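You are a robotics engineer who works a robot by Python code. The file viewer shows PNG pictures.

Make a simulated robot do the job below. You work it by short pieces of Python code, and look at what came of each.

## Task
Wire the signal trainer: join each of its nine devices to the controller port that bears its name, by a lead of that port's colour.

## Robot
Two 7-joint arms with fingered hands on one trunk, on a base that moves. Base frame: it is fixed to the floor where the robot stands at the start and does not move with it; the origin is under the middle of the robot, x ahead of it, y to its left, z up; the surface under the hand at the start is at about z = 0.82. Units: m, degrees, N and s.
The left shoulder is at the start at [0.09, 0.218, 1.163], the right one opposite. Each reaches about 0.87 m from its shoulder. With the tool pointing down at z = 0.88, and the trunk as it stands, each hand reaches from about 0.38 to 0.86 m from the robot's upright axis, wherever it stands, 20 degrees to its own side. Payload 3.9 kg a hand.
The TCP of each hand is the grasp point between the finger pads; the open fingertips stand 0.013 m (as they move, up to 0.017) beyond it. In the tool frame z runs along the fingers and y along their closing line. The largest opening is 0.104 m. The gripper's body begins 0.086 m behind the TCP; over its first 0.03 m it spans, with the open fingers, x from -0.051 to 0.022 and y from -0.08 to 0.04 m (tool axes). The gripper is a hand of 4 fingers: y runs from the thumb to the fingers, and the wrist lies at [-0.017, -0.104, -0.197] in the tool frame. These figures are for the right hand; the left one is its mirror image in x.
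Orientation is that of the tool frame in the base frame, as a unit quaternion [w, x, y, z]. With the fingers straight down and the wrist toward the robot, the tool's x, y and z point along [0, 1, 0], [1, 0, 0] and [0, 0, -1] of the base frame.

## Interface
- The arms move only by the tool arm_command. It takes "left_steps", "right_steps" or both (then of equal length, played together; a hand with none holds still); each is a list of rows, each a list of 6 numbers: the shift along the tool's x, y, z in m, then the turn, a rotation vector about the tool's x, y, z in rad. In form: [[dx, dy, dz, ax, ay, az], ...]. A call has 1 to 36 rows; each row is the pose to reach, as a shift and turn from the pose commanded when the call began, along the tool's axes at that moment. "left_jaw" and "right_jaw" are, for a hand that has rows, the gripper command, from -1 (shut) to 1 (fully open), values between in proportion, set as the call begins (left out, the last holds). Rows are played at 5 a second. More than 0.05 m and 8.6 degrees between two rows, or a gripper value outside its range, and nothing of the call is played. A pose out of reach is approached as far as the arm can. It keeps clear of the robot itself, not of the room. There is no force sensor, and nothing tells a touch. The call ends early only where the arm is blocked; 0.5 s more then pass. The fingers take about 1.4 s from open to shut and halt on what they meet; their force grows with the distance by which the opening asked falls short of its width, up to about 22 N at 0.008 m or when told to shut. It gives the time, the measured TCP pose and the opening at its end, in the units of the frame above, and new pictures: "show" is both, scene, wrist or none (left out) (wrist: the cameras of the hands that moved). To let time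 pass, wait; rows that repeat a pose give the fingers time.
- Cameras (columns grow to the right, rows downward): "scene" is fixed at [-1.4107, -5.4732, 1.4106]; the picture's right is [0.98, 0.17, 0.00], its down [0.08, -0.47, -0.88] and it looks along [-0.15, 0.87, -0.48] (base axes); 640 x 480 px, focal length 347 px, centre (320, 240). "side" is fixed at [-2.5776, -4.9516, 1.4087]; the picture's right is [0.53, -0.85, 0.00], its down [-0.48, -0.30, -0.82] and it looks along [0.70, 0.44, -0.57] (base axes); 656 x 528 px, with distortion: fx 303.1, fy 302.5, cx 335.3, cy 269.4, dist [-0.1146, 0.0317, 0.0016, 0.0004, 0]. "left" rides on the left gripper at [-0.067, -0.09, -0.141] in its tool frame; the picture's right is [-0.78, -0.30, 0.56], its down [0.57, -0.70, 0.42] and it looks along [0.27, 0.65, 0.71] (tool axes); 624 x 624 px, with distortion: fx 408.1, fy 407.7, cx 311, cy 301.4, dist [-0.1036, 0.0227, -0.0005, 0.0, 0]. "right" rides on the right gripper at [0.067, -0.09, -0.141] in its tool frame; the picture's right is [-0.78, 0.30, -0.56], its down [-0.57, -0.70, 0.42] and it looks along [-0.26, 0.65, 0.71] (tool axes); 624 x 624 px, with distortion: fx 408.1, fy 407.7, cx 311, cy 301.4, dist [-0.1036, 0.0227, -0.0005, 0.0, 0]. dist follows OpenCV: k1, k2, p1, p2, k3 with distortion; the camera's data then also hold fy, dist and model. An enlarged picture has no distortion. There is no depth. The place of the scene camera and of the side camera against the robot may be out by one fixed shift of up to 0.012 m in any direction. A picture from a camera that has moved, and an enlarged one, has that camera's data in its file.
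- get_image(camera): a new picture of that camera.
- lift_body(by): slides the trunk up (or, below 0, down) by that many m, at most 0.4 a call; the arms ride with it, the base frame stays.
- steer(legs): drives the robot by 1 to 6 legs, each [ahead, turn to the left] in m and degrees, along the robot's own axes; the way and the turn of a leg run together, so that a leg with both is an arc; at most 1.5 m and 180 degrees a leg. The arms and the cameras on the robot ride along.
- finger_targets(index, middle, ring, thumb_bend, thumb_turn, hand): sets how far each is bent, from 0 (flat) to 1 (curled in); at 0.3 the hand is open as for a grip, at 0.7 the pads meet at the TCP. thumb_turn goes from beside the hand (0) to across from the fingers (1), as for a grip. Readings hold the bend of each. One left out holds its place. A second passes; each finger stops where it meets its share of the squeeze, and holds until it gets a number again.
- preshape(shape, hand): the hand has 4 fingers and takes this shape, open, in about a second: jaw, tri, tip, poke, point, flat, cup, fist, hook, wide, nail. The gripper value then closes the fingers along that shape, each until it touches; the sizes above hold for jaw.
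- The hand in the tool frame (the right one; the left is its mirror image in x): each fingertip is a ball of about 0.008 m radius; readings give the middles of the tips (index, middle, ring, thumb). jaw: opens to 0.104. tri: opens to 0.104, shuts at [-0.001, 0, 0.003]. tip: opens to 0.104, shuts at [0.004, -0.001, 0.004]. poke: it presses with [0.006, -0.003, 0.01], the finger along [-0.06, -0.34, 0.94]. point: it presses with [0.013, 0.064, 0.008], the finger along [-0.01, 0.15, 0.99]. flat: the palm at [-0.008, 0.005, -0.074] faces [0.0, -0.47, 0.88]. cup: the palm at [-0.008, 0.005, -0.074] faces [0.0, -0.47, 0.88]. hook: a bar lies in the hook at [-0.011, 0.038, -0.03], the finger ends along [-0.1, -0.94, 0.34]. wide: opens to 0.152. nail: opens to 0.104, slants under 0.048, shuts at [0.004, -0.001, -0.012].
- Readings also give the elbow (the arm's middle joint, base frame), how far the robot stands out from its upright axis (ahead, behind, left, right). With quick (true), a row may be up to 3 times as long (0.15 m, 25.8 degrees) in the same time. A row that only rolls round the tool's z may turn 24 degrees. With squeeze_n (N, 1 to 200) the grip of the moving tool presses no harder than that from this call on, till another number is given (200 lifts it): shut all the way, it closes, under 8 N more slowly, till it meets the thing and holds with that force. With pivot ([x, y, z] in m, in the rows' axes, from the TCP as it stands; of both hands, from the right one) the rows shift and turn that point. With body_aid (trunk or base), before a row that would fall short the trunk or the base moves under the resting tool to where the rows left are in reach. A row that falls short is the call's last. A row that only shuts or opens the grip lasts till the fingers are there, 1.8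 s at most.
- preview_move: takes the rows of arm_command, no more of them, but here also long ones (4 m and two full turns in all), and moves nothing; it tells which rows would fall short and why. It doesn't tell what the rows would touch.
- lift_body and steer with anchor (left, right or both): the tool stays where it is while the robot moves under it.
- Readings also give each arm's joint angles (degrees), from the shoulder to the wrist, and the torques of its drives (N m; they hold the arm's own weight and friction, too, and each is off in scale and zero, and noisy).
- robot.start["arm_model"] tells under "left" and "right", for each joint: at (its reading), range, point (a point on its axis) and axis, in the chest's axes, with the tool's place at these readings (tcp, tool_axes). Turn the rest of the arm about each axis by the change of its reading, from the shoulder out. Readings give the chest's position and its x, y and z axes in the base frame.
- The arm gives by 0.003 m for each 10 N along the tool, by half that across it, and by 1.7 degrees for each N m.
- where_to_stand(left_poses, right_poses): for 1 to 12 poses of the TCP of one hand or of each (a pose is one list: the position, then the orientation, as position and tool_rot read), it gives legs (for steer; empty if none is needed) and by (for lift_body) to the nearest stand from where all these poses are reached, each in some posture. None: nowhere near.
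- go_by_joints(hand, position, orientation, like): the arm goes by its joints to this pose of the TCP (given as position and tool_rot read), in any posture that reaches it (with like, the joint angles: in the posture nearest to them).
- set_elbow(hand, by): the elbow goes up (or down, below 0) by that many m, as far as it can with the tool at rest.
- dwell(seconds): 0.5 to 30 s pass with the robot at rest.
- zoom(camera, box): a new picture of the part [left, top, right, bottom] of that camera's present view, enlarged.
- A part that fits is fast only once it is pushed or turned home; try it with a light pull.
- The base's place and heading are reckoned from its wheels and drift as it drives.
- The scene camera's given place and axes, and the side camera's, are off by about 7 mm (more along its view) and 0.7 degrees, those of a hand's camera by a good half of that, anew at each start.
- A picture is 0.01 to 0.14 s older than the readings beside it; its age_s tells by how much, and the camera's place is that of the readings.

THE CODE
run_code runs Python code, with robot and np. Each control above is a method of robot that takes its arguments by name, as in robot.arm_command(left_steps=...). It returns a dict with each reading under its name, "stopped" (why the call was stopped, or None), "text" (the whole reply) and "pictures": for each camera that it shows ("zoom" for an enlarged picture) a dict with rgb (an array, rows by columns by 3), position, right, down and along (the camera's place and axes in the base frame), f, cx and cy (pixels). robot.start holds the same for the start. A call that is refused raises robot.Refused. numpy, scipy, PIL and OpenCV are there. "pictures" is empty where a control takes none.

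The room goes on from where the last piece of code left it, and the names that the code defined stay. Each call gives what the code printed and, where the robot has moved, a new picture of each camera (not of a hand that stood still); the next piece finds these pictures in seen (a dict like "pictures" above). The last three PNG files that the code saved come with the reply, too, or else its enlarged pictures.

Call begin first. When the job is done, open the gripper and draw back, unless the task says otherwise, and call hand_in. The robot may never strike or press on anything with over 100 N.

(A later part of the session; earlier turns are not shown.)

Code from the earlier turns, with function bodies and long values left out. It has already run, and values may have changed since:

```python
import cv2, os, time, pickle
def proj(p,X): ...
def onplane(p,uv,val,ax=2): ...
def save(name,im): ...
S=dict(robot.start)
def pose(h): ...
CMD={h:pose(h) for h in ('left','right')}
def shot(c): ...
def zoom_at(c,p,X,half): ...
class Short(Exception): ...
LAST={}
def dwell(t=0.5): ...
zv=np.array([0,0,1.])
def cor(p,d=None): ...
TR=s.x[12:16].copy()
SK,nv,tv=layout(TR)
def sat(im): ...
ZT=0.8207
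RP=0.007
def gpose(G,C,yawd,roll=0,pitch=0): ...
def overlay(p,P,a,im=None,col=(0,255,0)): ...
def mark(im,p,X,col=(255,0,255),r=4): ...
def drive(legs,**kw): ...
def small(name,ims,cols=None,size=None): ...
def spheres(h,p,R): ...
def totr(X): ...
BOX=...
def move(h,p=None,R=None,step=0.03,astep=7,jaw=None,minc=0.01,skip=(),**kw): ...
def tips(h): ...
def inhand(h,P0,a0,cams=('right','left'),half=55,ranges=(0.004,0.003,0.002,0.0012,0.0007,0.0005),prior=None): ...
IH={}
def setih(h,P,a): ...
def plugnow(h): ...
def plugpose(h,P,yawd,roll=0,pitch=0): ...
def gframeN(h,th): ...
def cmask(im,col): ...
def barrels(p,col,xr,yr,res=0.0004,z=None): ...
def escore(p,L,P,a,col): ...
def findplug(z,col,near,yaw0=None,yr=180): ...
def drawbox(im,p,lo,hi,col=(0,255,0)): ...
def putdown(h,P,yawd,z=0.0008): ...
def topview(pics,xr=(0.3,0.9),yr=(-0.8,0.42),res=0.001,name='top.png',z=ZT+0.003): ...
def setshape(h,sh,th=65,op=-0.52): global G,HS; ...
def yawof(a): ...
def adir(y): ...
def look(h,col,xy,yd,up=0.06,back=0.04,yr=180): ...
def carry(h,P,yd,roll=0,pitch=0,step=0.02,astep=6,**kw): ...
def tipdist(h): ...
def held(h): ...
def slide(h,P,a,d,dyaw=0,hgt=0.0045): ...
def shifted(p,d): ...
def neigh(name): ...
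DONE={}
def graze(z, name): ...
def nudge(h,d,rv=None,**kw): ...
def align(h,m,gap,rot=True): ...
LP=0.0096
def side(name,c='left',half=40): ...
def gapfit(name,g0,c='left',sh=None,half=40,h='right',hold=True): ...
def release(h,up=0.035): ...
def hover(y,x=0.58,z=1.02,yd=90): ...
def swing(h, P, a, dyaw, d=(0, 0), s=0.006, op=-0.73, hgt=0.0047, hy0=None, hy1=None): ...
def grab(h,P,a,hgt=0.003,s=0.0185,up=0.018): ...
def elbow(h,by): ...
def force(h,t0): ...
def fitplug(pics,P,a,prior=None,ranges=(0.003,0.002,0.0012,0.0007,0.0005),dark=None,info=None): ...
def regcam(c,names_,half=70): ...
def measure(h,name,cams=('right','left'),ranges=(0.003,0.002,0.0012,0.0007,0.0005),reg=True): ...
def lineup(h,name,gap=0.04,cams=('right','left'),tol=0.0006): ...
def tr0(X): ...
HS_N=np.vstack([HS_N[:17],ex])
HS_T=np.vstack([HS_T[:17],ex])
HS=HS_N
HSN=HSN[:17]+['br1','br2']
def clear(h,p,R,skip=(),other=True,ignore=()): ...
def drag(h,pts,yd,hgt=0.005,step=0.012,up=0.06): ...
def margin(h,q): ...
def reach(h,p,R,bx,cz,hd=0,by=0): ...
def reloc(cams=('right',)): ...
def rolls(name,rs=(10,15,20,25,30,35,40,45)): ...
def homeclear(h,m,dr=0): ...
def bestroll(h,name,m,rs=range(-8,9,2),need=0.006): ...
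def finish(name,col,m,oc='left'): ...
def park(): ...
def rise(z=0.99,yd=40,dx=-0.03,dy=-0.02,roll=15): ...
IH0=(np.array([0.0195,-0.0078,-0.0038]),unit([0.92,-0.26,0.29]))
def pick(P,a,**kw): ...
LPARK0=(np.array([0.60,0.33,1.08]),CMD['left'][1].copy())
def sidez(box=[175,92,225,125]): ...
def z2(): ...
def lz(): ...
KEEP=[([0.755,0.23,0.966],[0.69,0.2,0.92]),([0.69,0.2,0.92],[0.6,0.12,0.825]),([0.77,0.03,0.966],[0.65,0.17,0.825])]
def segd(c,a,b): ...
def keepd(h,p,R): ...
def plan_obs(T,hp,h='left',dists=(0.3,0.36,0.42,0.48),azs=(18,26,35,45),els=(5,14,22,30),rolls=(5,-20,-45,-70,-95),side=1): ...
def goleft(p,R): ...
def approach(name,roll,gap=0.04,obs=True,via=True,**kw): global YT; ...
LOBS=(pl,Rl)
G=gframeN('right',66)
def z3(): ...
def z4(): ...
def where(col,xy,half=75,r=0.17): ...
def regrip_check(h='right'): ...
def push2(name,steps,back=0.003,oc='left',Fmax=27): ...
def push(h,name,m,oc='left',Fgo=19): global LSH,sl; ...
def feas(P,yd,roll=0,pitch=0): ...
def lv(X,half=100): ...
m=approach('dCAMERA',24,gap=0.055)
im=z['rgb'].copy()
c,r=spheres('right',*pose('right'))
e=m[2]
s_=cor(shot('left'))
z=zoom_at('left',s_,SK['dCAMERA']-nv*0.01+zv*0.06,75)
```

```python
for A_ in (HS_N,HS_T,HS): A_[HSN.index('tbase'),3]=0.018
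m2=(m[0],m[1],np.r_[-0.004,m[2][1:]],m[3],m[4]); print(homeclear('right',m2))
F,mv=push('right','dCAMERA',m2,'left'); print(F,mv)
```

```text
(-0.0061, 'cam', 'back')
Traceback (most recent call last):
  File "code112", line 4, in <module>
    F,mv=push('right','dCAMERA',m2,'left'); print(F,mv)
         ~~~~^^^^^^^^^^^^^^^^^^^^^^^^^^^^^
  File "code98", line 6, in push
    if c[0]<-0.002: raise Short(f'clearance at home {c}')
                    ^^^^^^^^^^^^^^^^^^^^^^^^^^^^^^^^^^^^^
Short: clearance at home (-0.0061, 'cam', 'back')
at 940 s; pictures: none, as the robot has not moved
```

```python
s_=shifted(cor(shot('right')),LAST['sh']['right']); print('cam centre',totr(s_['position']))
z0=TR[2]
for uv,zz in (((123,140),0.143),((150,55),0.143),((131,203),0.085),((50,480),0.085),((25,468),0.143),((295,192),0.143),((240,492),0.143)):
    print(uv,totr(onplane(s_,np.array(uv,float),z0+zz)).round(4))
z=zoom_at('right',s_,SK['dVALVE']+nv*0.06+tv*-0.04,130); save('a.png',z['rgb'])
```

```text
cam centre [0.0653 0.2939 0.2666]
(123, 140) [0.0932 0.3608 0.143 ]
(150, 55) [0.0939 0.3941 0.143 ]
(131, 203) [0.095  0.3637 0.085 ]
(50, 480) [0.0979 0.2466 0.085 ]
(25, 468) [0.0941 0.2639 0.143 ]
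(295, 192) [0.0365 0.3611 0.143 ]
(240, 492) [0.0368 0.2641 0.143 ]
at 940 s; pictures: a.png
```

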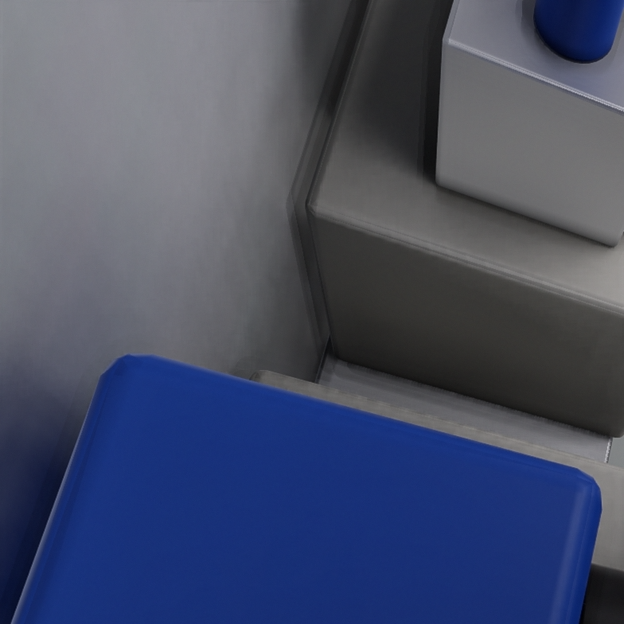

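```python
BOX['back']=([0.097,-0.48,-0.05],[0.2,0.48,0.31]); i=HSN.index('cam')
for A_ in (HS_N,HS_T,HS): A_[i]=[0.0696,-0.0965,-0.148,0.017]
nudge('right',-nv*0.001,tv*np.radians(3.3),astep=1.2,minc=None); dwell()
m2=(m[0],m[1],np.r_[-0.005,m[2][1:]],m[3],m[4]); print(homeclear('right',m2))
s_,d,seen_,A=regcam('left',['dCAMERA','dBEAM']); P0,a0=plugnow('right'); z=shifted(zoom_at('left',s_,SK['dCAMERA']-nv*0.014,45),d)
P,a,i,n=fitplug([z],P0,a0,lambda P,a:np.r_[(P-P0)/0.0015,(a-a0)/0.03],dark=[(tips('right')[3],0.0095)])
print((totr(P+a*LP)-totr(SK['dCAMERA']))*1000,np.degrees([a@tv,a[2]]),i,d,seen_); save('a.png',mark(overlay(z,P,a),z,SK['dCAMERA'],r=3))
```

```text
(-0.0003, 'tmcp', 'camera')
[-5.7278  1.2425  0.1892] [0.6192 2.2301] 53 [ 0.0001 -0.0001  0.0013] ['dBEAM']
at 941 s; pictures: scene, right, side, a.png
```

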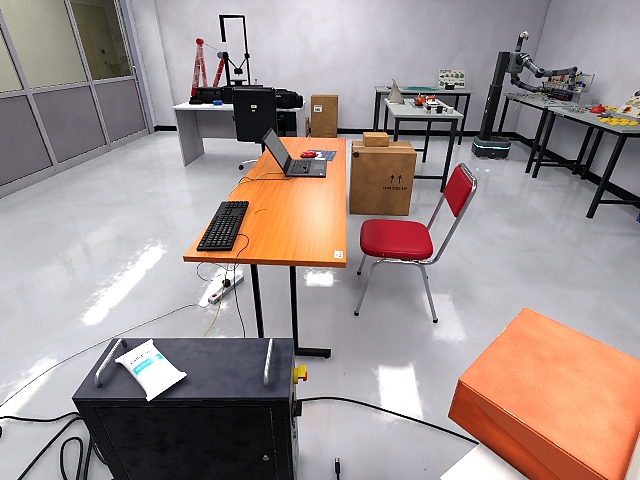

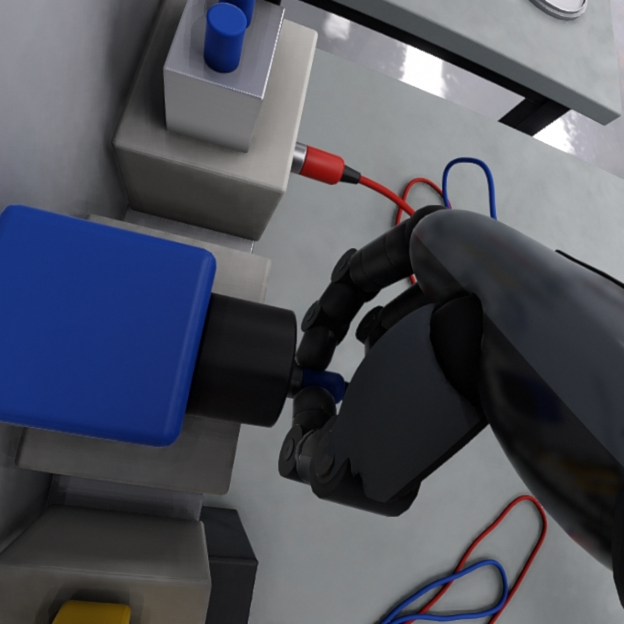

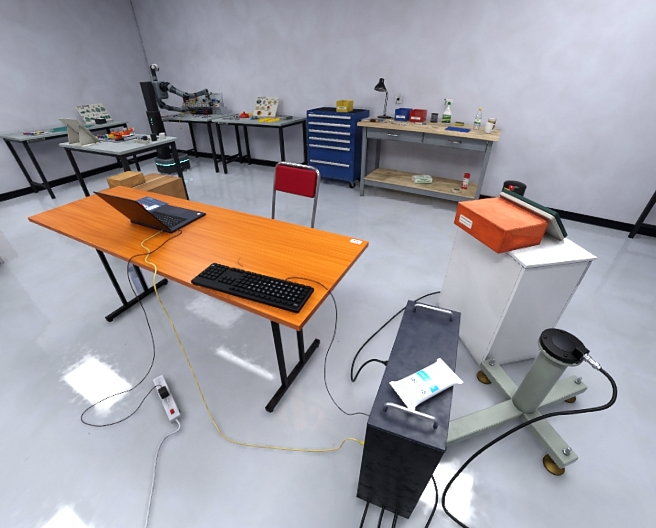

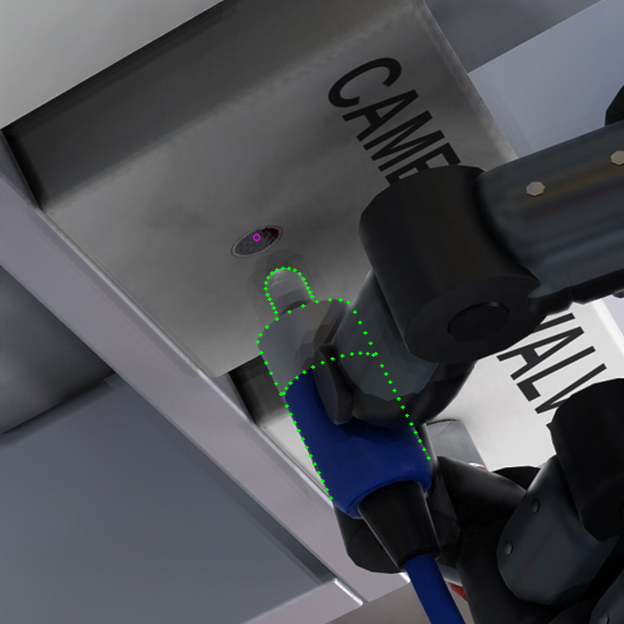

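```python
m2=(m[0],m[1],np.r_[-0.0053,m[2][1:]],m[3],m[4])
F,mv=push('right','dCAMERA',m2,'left'); print(F,mv); g=gapfit('dCAMERA',0.001)
```

```text
3.5:2.3 F[4 0 0] | 8.0:6.8 F[ 8 -1  0] | 12.0:7.4 F[13  0 -1] | 14.5:7.9 F[17  0 -2] | 16.0:12.0 F[12 -1 -1] | 17.5:12.1 F[15  1 -2] | 19.0:12.4 F[19  2 -2] | 12.0:10.0 F[ 4 -1 -1] | 10.0:10.8 F[-1  0  0] | 8.0:10.1 F[-4  0  0] | 10.5:10.1 F[3 2 0]
-4.222377216085583 0.010141813390735301
  gap -0.73 mm axis(r,u) [2.3 2. ] inl 28
at 956 s; pictures: scene, right, side, a.png
```

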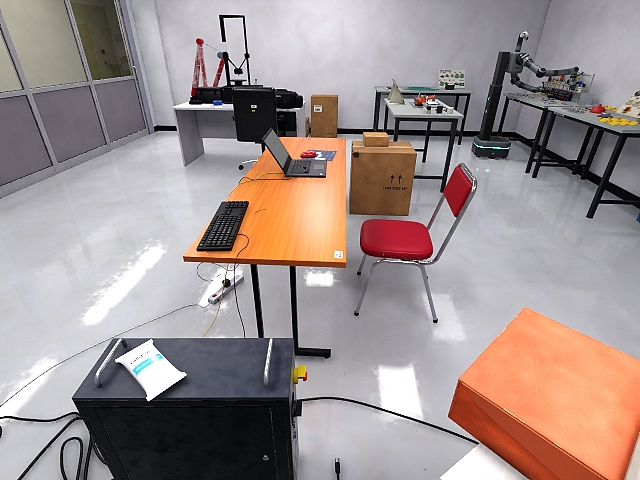

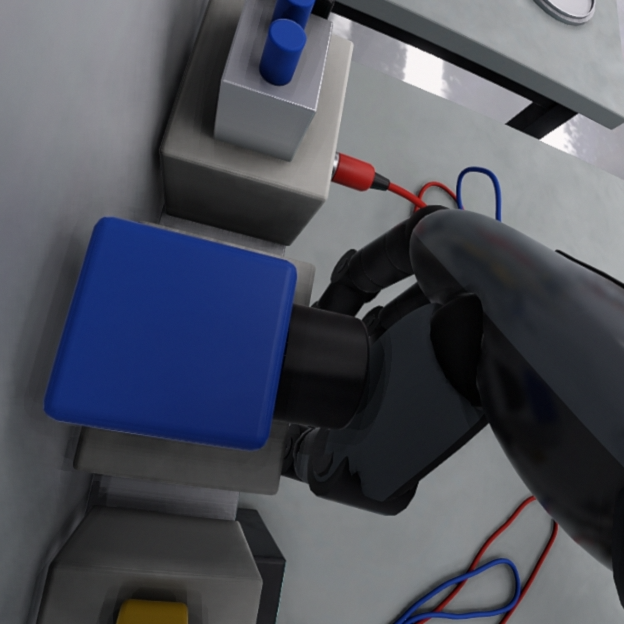

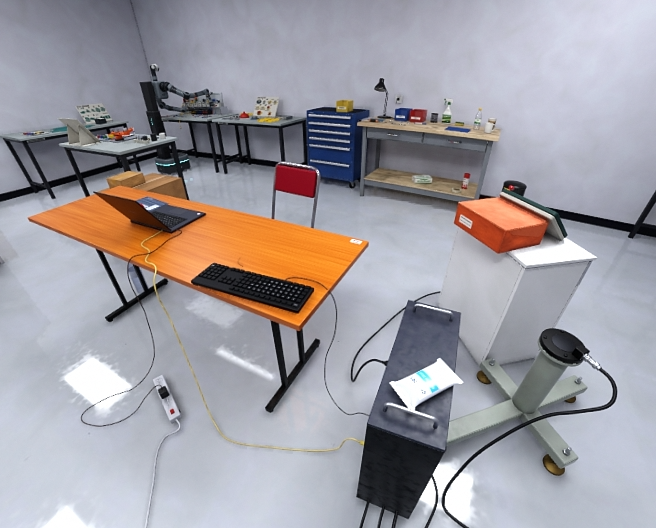

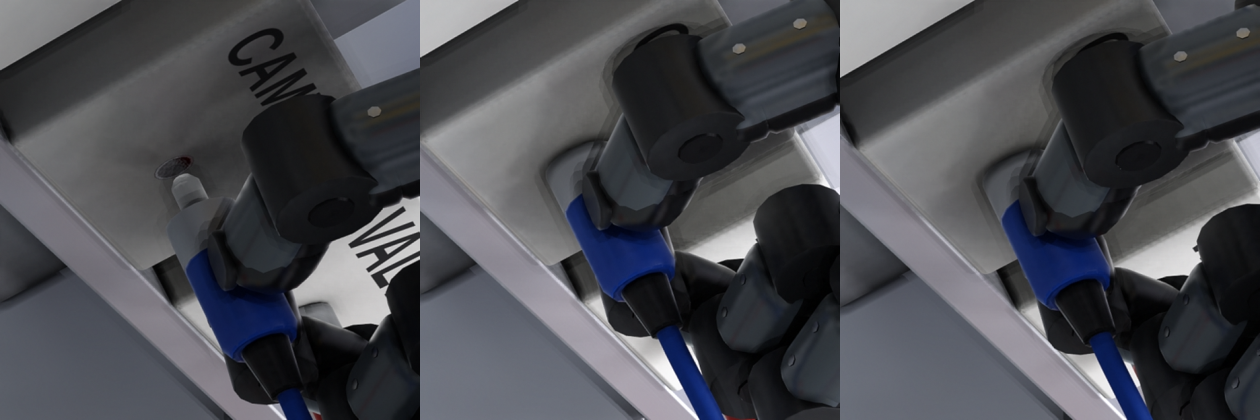

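```python
release('right'); DONE['dCAMERA']='b'; dwell(); g=gapfit('dCAMERA',0.0003,hold=False); im=LAST['gap']
p,R=CMD['right']; move('right',p+[-0.05,0,0.04],R,verbose=False)
goleft(*LOBS)
sh=[hover(-0.52,0.64),hover(-0.40,0.64),hover(-0.28,0.63)]
drive([[-0.08,0]]); reloc(('right',)); YT=np.degrees(TR[3])
sh+=[shot('right'),hover(-0.45,0.5,1.0),hover(-0.62,0.5,1.0),hover(-0.25,0.5,1.0)]
topview(sh,xr=(0.3,0.9),yr=(-0.8,0.2),res=0.0008); save('a.png',im)
```

```text
gap -1.99 mm axis(r,u) [-2.9  3.3] inl 52
base [0.1191, -0.0014, -0.0] None [0.1196, -0.0008, 1.2806]
locate n 9 rms 0.04 change mm [ 1.13 -2.09 -1.26 -7.51]
Traceback (most recent call last):
  File "code116", line 7, in <module>
    sh+=[shot('right'),hover(-0.45,0.5,1.0),hover(-0.62,0.5,1.0),hover(-0.25,0.5,1.0)]
                                                                 ~~~~~^^^^^^^^^^^^^^^
  File "code42", line 4, in hover
    p,R=gpose(G,[x,y,z],yd); move('right',p,R,verbose=False); dwell(); return shot('right')
                             ~~~~^^^^^^^^^^^^^^^^^^^^^^^^^^^
  File "code18", line 30, in move
    return play(h,path,jaw=jaw,**kw)
  File "code16", line 12, in play
    if not t.startswith('every row is in reach'): raise Short('preview: '+t)
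                                                  ^^^^^^^^^^^^^^^^^^^^^^^^^^
Short: preview: right hand would fall short: row 13 (row 13: joint 1, 4 at its end (1 is at the shoulder); short by 0.01 m and 0.0 degrees; another posture of the arm reaches the last pose; with body_aid the robot looks for a place from which the rows are in reach)
right fingertips at the last pose, as now bent (base frame): [[0.52, -0.251, 1.0], [0.491, -0.277, 1.025], [0.483, -0.296, 1.025], [0.48, -0.249, 1.0]]
at 980 s; pictures: scene, right, left, side, a.png
```

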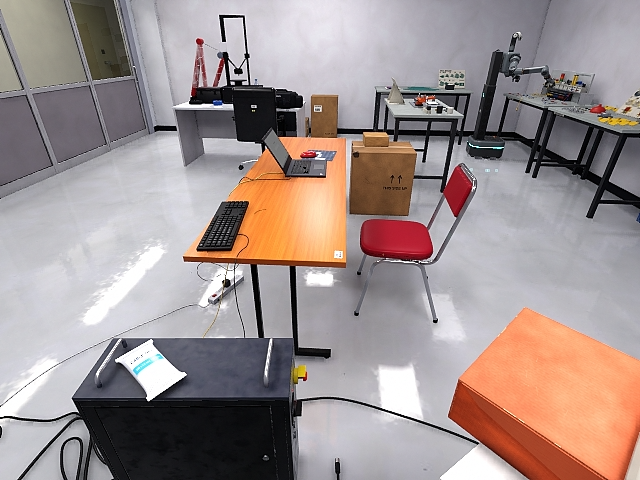

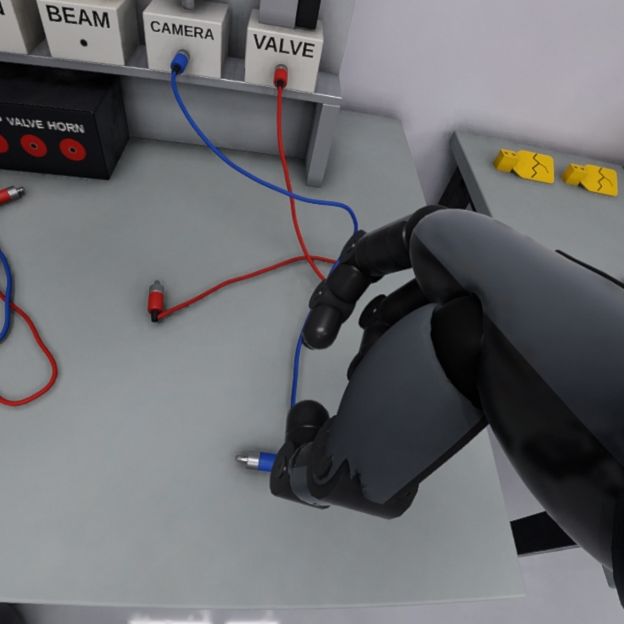

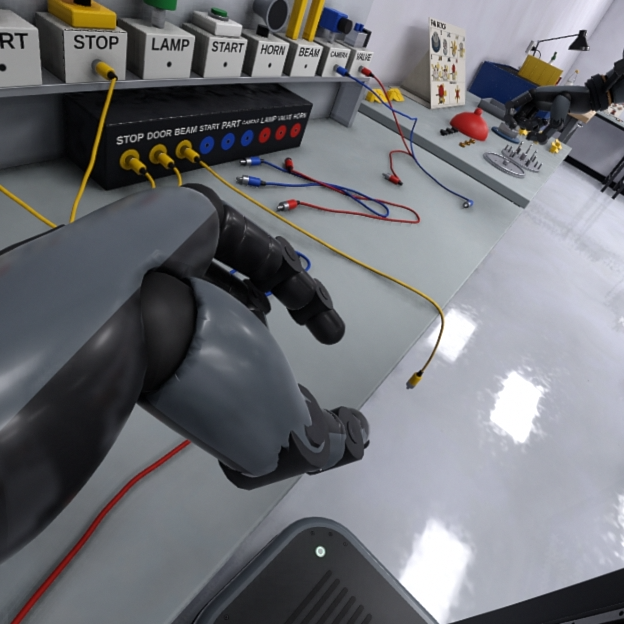

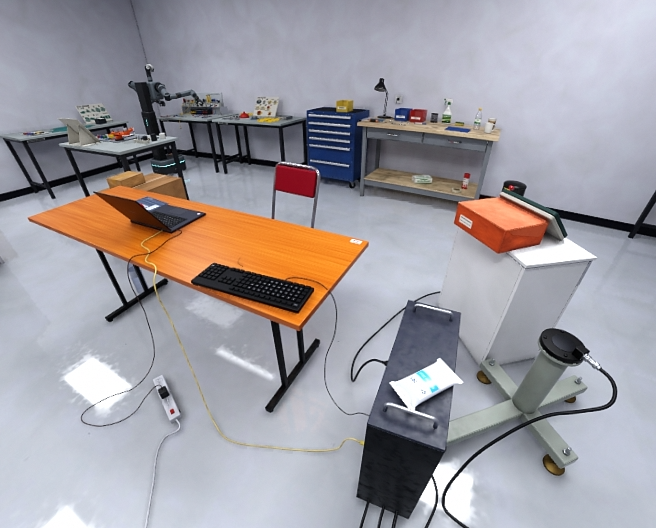

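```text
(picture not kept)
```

```python
save('a.png',im)
print(LPARK0, LOBS[0], CMD['left'][0], S['chest position'], KEEP)
IH['right']=IH0
tests={'Bc1':gpose(G,[0.56,0.15,ZT+RP],94),'Bc2':gpose(G,[0.515,0.147,ZT+RP],94),'Bc1hi':gpose(G,[0.56,0.11,ZT+0.07],94),'pSTART':plugpose('right',SK['pSTART'],YT,30),'pSTARTgap':plugpose('right',SK['pSTART']-nv*0.09,YT,30),'pPART':plugpose('right',SK['pPART'],YT,30),'dPART':plugpose('right',SK['dPART'],YT,22),'dLAMP':plugpose('right',SK['dLAMP'],YT,22),'Ba':gpose(G,[0.727,-0.168,ZT+RP],50)}
for hd in (0,12,22):
    print('hd',hd)
    for k,(p,R) in tests.items(): print('  ',k,reach('right',p,R,0.12,1.28,hd))
```

```text
(array([0.6 , 0.33, 1.08]), array([[ 0.9202,  0.3789, -0.0986],
       [ 0.196 , -0.6637, -0.7219],
       [-0.339 ,  0.6449, -0.685 ]])) [0.4387 0.1594 1.0022] [0.3594 0.1572 1.0019] [0.1188, -0.0007, 1.2784] [([0.755, 0.23, 0.966], [0.69, 0.2, 0.92]), ([0.69, 0.2, 0.92], [0.6, 0.12, 0.825]), ([0.77, 0.03, 0.966], [0.65, 0.17, 0.825])]
hd 0
   Bc1 (array([ 19,   9, -71,  89, -15, -64, 103]), array([ 0.3 , -0.24,  1.01]))
   Bc2 (array([ 14,  11, -74,  95, -20, -67, 105]), array([ 0.27, -0.25,  1.  ]))
   Bc1hi (array([ 18,  17, -67, 106, -11, -73,  97]), array([ 0.3 , -0.27,  1.01]))
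   pSTART (array([ 35,  -1, -13,  63,  -1, -94, 129]), array([ 0.38, -0.19,  1.06]))
   pSTARTgap (array([  16,   -8,  -12,   87,  -13, -100,  123]), array([ 0.29, -0.17,  1.01]))
   pPART (array([ 34,  -1,  -5,  63,  -5, -93, 122]), array([ 0.38, -0.19,  1.06]))
   dPART None
   dLAMP (array([  51,  -10,   -8,   54,  -12, -103,  130]), array([ 0.42, -0.13,  1.11]))
   Ba (array([ 15,  23, -40,  86, -12, -68, 113]), array([ 0.29, -0.31,  1.02]))
hd 12
   Bc1 (array([ 12,  18, -64,  98, -19, -67, 106]), array([ 0.32, -0.25,  1.01]))
   Bc2 (array([  8,  19, -67, 102, -24, -70, 109]), array([ 0.3 , -0.26,  1.  ]))
   Bc1hi (array([ -3,  11, -50, 111, -23, -71,  84]), array([ 0.25, -0.24,  0.99]))
   pSTART (array([ 26,  -4,   8,  75, -15, -96, 119]), array([ 0.38, -0.14,  1.03]))
   pSTARTgap (array([   8,   -9,    2,   97,  -19, -101,  117]), array([ 0.29, -0.14,  1.  ]))
   pPART (array([ 25,  -1,  10,  76, -13, -96, 115]), array([ 0.38, -0.16,  1.03]))
   dPART (array([  60,  -13,  -14,   40,   -4, -103,  151]), array([ 0.45, -0.04,  1.15]))
   dLAMP (array([  41,   -9,    8,   70,  -27, -107,  121]), array([ 0.42, -0.09,  1.08]))
   Ba (array([  3,  31, -30,  96, -12, -69, 115]), array([ 0.3 , -0.33,  1.03]))
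hd 22
   Bc1 (array([  3,  23, -56, 104, -22, -68, 107]), array([ 0.33, -0.25,  1.  ]))
   Bc2 (array([ -2,  23, -59, 107, -28, -70, 109]), array([ 0.31, -0.26,  1.  ]))
   Bc1hi (array([-16,   6, -39, 117, -29, -68,  78]), array([ 0.22, -0.21,  1.  ]))
   pSTART (array([ 19,  -2,  17,  85, -16, -99, 116]), array([ 0.38, -0.13,  1.02]))
   pSTARTgap (array([   3,   -9,   11,  105,  -19, -102,  115]), array([ 0.29, -0.13,  1.  ]))
   pPART (array([ 18,   2,  20,  86, -13, -98, 112]), array([ 0.38, -0.15,  1.01]))
   dPART (array([  50,  -15,    8,   56,  -28, -107,  141]), array([0.44, 0.  , 1.11]))
   dLAMP (array([  36,   -8,   20,   80,  -34, -108,  115]), array([ 0.42, -0.06,  1.06]))
   Ba (array([ -9,  36, -22, 102, -11, -68, 119]), array([ 0.31, -0.34,  1.04]))
at 980 s; pictures: a.png
```

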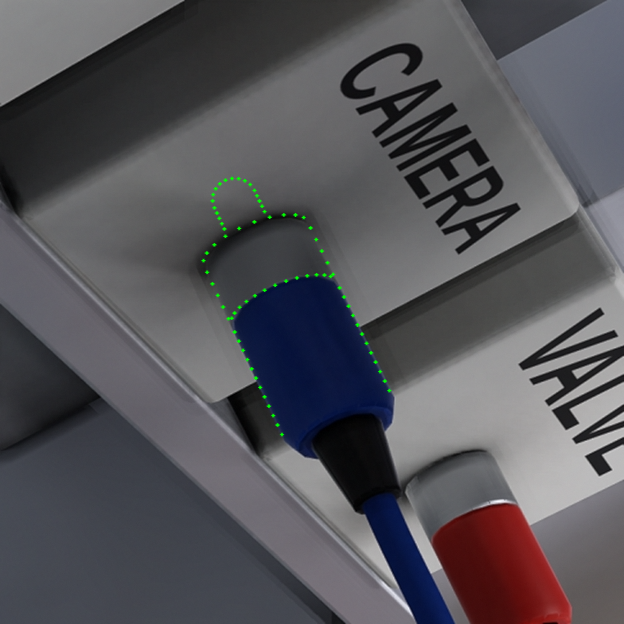

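```python
hover(-0.42,0.52,1.03,70)
drive([[0,22]]); reloc(('right',)); YT=np.degrees(TR[3]); print(TR,CMD['left'][0],CMD['right'][0])
sh=[shot('right')]
for y,x,z in ((-0.05,0.60,1.02),(0.08,0.56,1.0)):
    try: sh.append(hover(y,x,z))
    except Short as e: print(y,str(e)[:160])
topview(sh,xr=(0.3,0.85),yr=(-0.4,0.45),res=0.0008)
```

```text
base [0.1223, 0.0019, 21.8] None [0.1202, -0.002, 1.2803]
locate n 6 rms 0.023 change mm [1.38 5.53 1.84 5.29]
[ 0.7921 -0.1659  0.8623  0.0889] [0.2812 0.2372 1.0027] [ 0.6497 -0.2365  1.0182]
-0.05 preview: right hand would fall short: row 5, 6, 7 (row 5: joint 1, 4 at its end (1 is at the shoulder); short by 0.027 m and 0.0 degrees; another posture of the
0.08 preview: right hand would fall short: row 5, 6, 7, 8, 9, 10, 11, 12 (row 5: joint 1, 4 at its end (1 is at the shoulder); short by 0.009 m and 0.0 degrees; anot
at 985 s; pictures: scene, right, left, side, a.png, top.png
```

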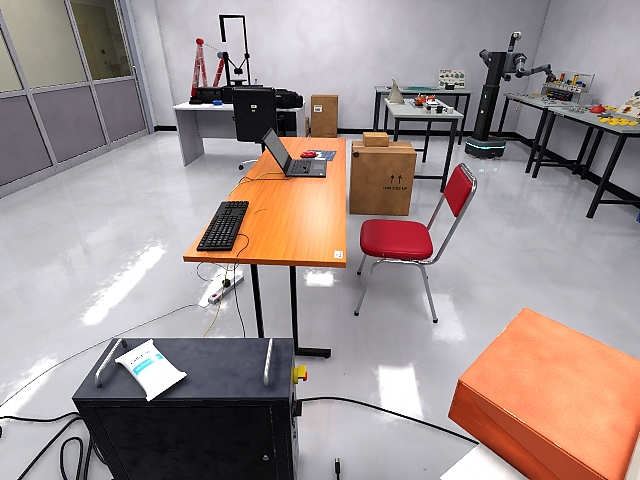

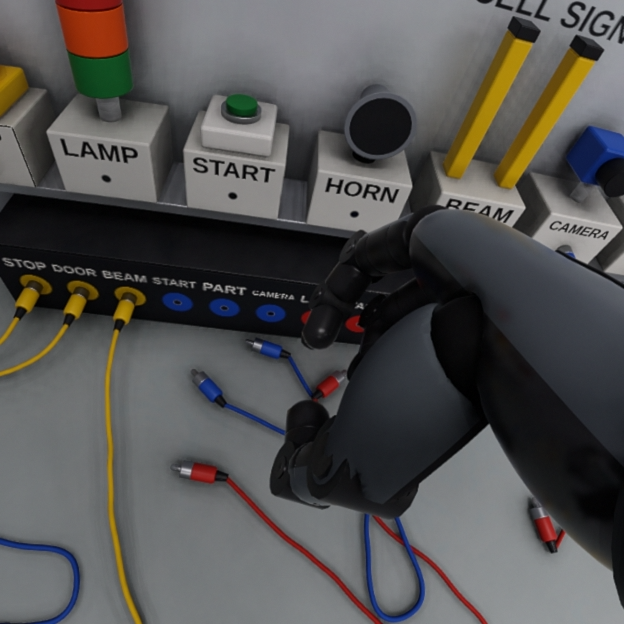

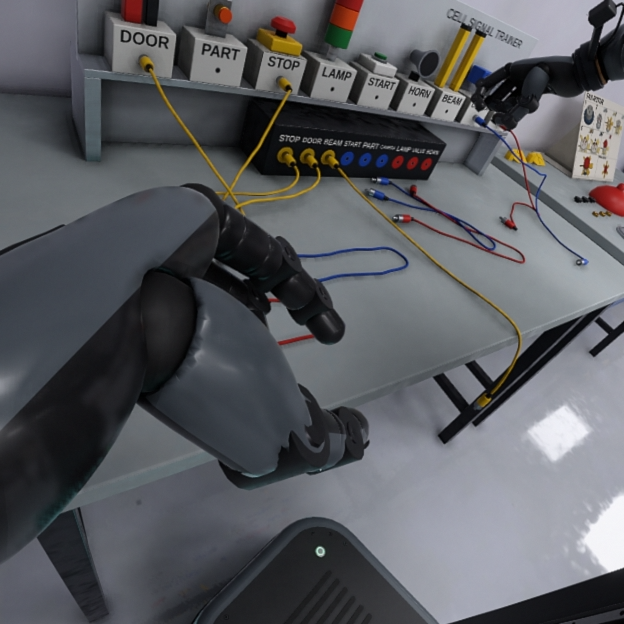

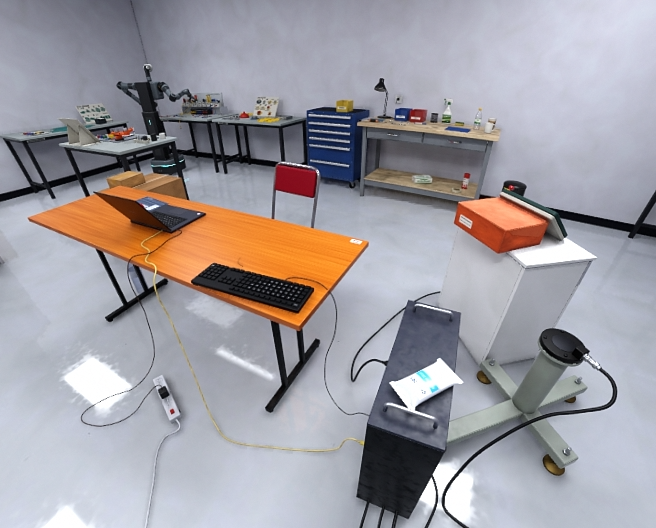

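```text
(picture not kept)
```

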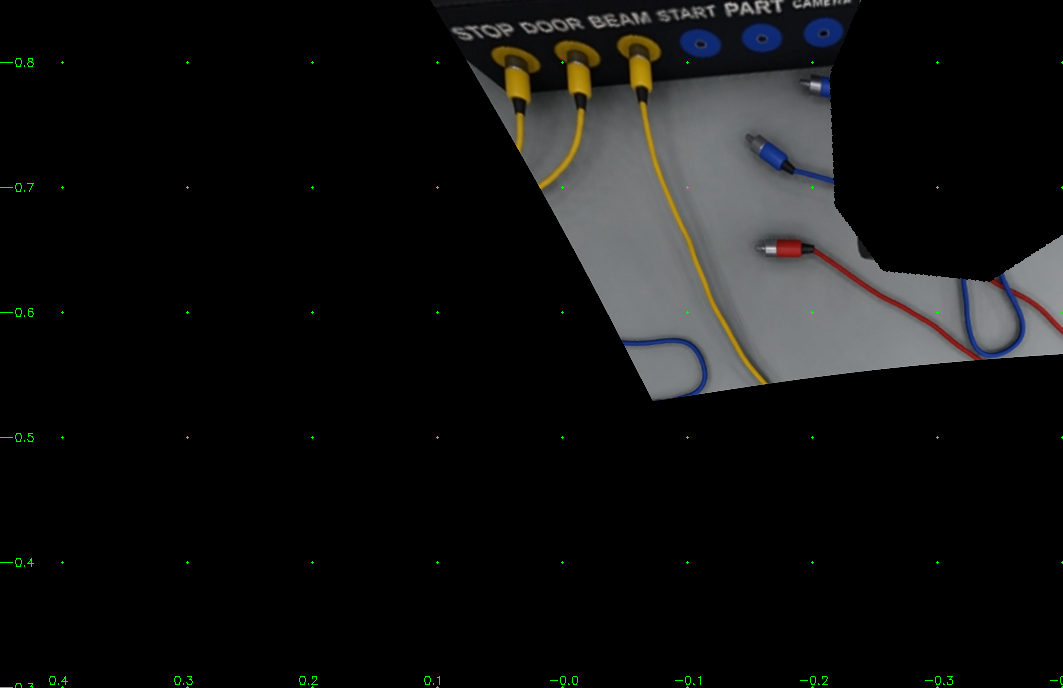

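```python
print(S['right_joint angles'],S['right_elbow'])
hover(-0.2,0.65,0.95,65); elbow('right',-0.05); print(S['right_joint angles'],S['right_elbow'])
sh=[]
for y,x,z,yd in ((-0.05,0.60,0.94,75),(0.06,0.56,0.93,90)):
    try: sh.append(hover(y,x,z,yd)); print(S['right_joint angles'])
    except Short as e: print(y,str(e)[:260])
if sh: topview(sh,xr=(0.3,0.85),yr=(-0.4,0.45),res=0.0008)
```

```text
[-39.8, 47.4, 25.1, 139.8, 44.5, -61.3, 57.3] [0.209, -0.4304, 1.1343]
elbow [0.1877, -0.2734, 1.0146] [-26.1, 11.8, 2.7, 133.7, -6.6, -73.1, 69.7] [-0.8024  0.4762  0.6661]
[-26.1, 11.8, 2.7, 133.7, -6.6, -73.1, 69.7] [0.1877, -0.2734, 1.0146]
[-24.8, 12.4, -23.4, 133.5, -24.1, -75.2, 80.1]
[-18.1, 12.9, -38.0, 128.0, -26.4, -75.0, 79.4]
at 992 s; pictures: scene, right, side, top.png
```

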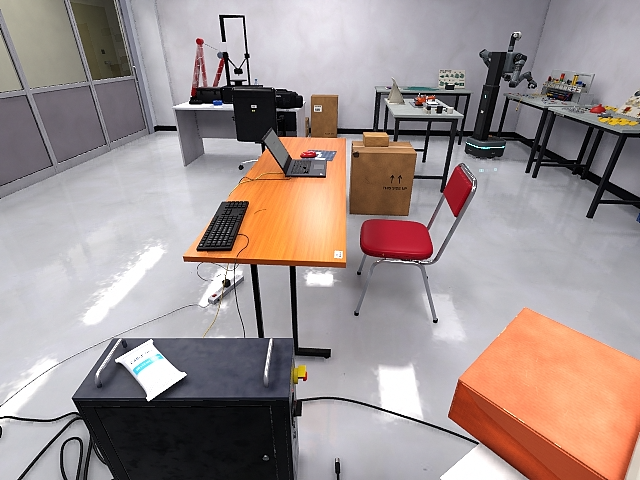

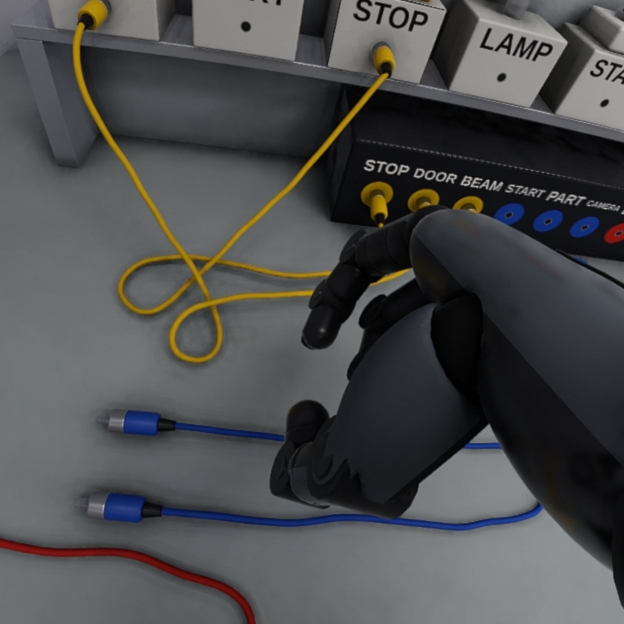

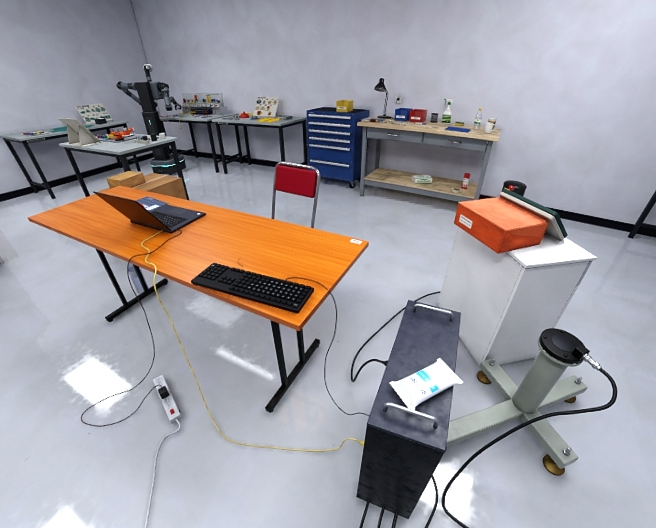

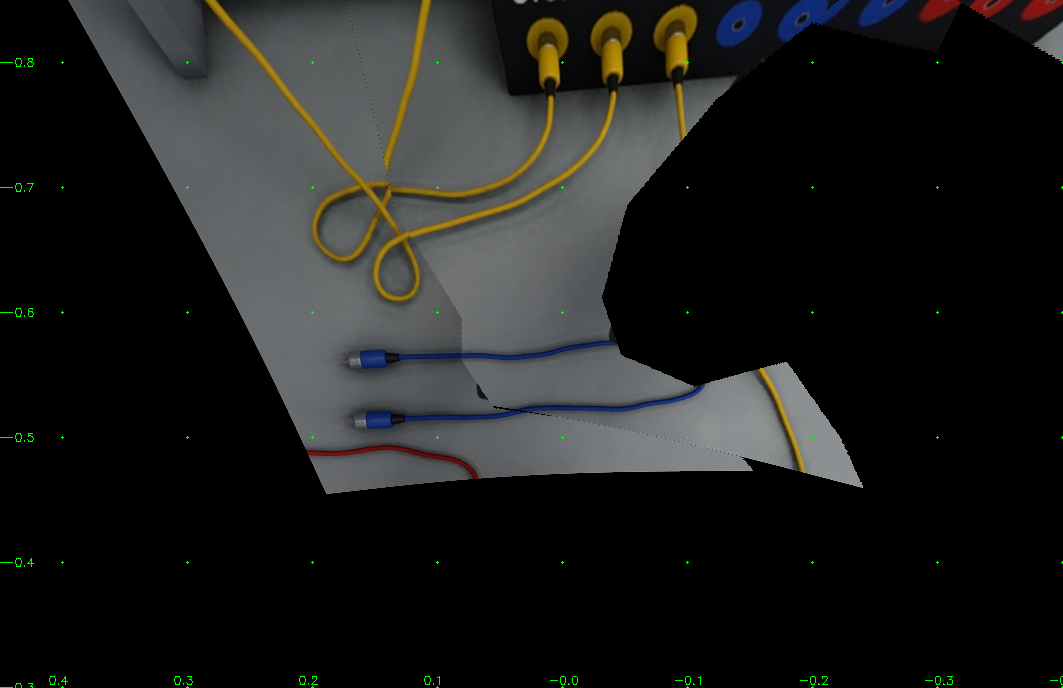

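```python
P,a=look('right','b',[0.563,0.152],92); im1=LAST['look']
setshape('right','tip',65,op=-0.6)
slide('right',P,a,[0.012,0.012])
setshape('right','nail',63)
P,a=look('right','b',[0.575,0.164],92); small('a.png',[im1,LAST['look']],size=450)
topview([shot('right')],xr=(0.45,0.72),yr=(0.0,0.3),res=0.0005)
```

```text
found [0.5605 0.1686 0.8279] yaw 93.9 pitch -0.5 inl 72 76
slid, w 0.012 z err 0.0005166593398389097
found [0.5734 0.1704 0.828 ] yaw 86.0 pitch -0.1 inl 74 76
at 1008 s; pictures: scene, right, side, a.png, top.png
```

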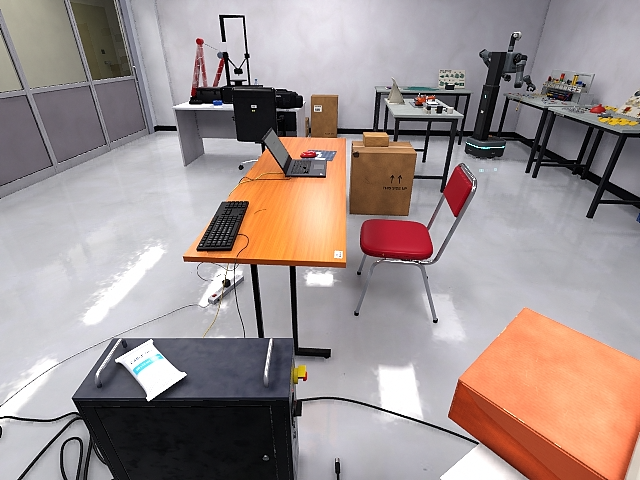

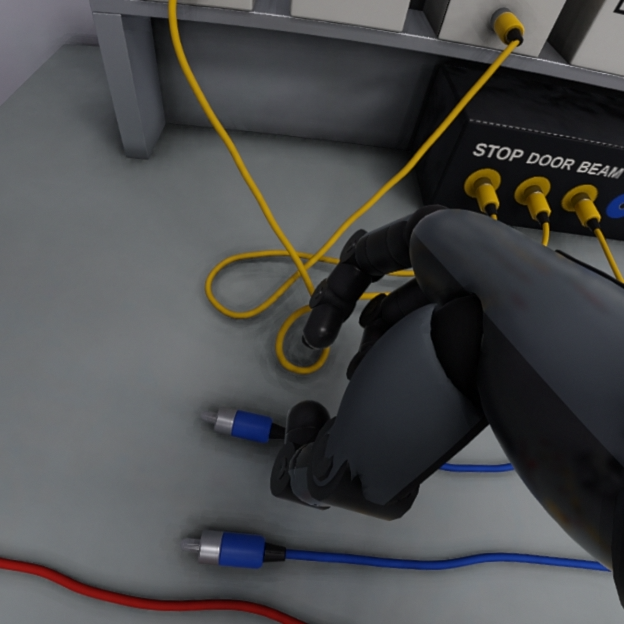

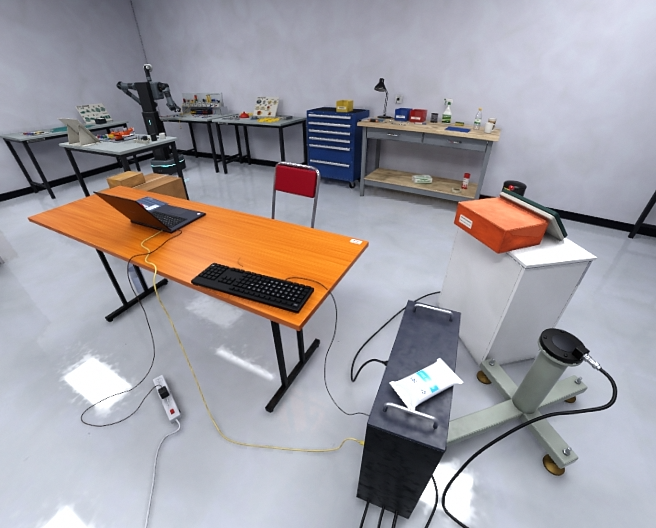

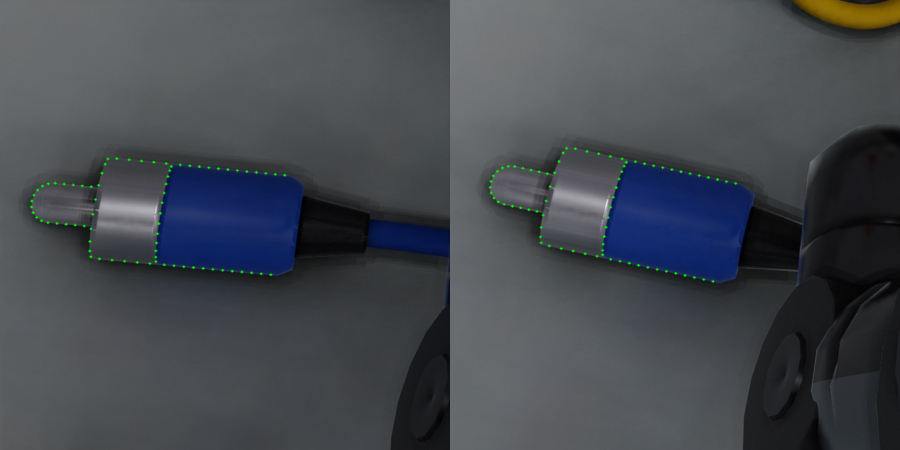

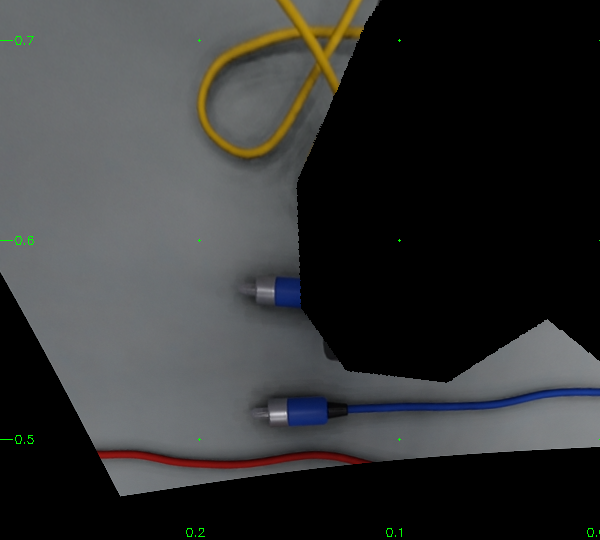

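```python
p,R=gpose(G,np.r_[(P-a*0.0185)[:2],ZT+RP+0.003],yawof(a)); c,r=spheres('right',p,R); print({n:round((c[i,2]-r[i]-ZT)*1000,1) for i,n in enumerate(HSN) if c[i,2]-r[i]-ZT<0.03})
pick(P,a)
p,R=CMD['right']; move('right',p+[0,-0.01,0.03],R,step=0.01,verbose=False); dwell()
P0,a0=plugnow('right'); P1,a1,zs=inhand('right',P0,a0); small('a.png',[overlay(z,P1,a1) for z in zs],size=450)
```

```text
{'itip': np.float64(1.5), 'idip': np.float64(3.7), 'ipip': np.float64(21.4), 'ttip': np.float64(1.3), 'tip_': np.float64(5.9), 'mpip': np.float64(6.4), 'rpip': np.float64(5.2), 'mtip': np.float64(23.6), 'rtip': np.float64(22.5)}
grab err [-1.4  1.4  0.9] w 0.0078 0.0075 tipdist 26.0
plug [0.5698 0.161  0.8769] [-0.1206  0.9769  0.1765] inl 28 148 | in grip: pitch up 10.2 yaw left 10.8 pinch at s=-16.2 pinch off axis (left,up) [2.5 3.2] tipdist 25.2
at 1016 s; pictures: scene, right, side, a.png
```

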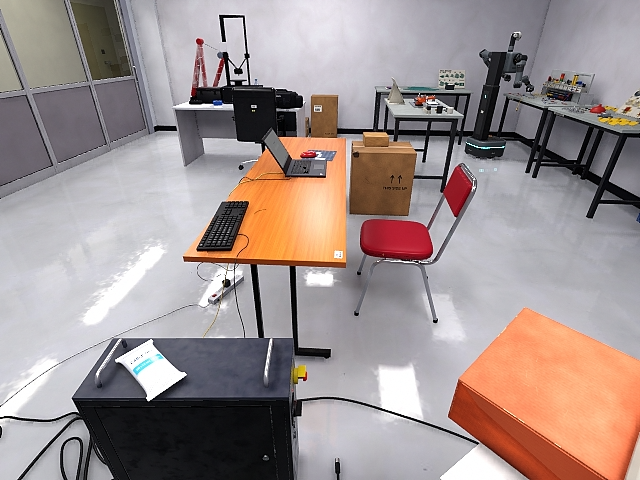

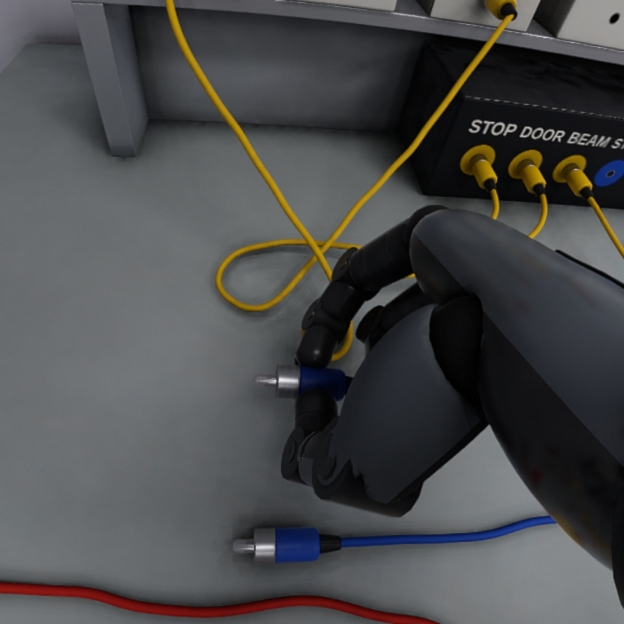

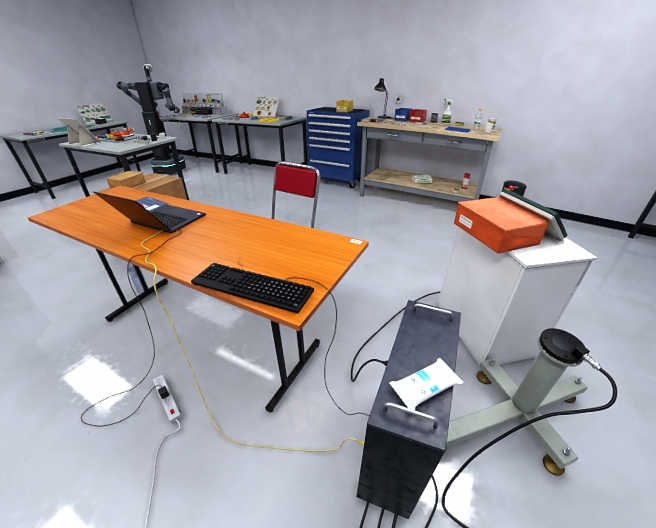

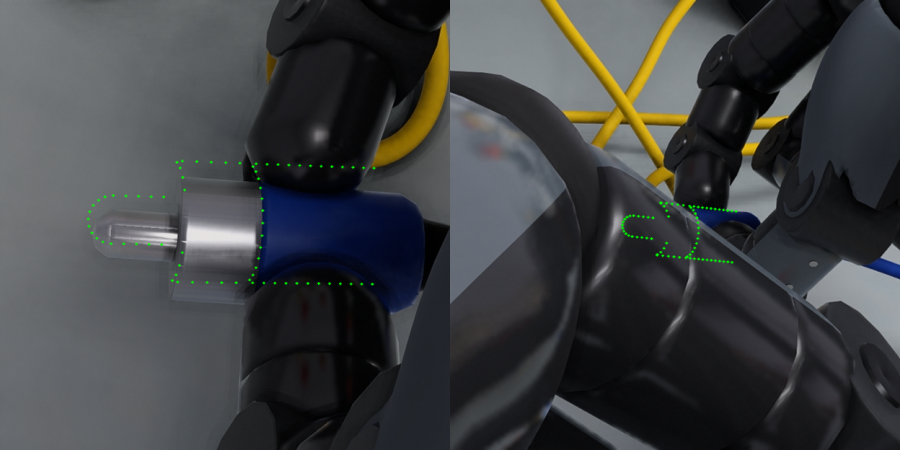

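```python
rolls('pSTART')
for P_,yd,ro in (((0.59,0.10,0.96),75,0),((0.65,0.0,1.02),50,10),((0.68,-0.09,0.96),25,20)):
    carry('right',P_,yd,roll=ro,verbose=False); held('right')
dwell(); save('a.png',lv([0.6,-0.05,0.85],130)); print(S['right_joint angles'])
```

```text
10 (-0.0074, 'cam', 'lamp'); 15 (-0.0074, 'cam', 'lamp'); 20 (-0.0014, 'cam', 'lamp'); 25 (0.0112, 'cam', 'start'); 30 (-0.0021, 'cam', 'start'); 35 (-0.0074, 'cam', 'start'); 40 (-0.0074, 'cam', 'start'); 45 (-0.0074, 'cam', 'start'); 
[4.2, -2.8, -2.6, 117.2, -24.1, -114.9, 101.3]
at 1022 s; pictures: scene, right, side, a.png
```

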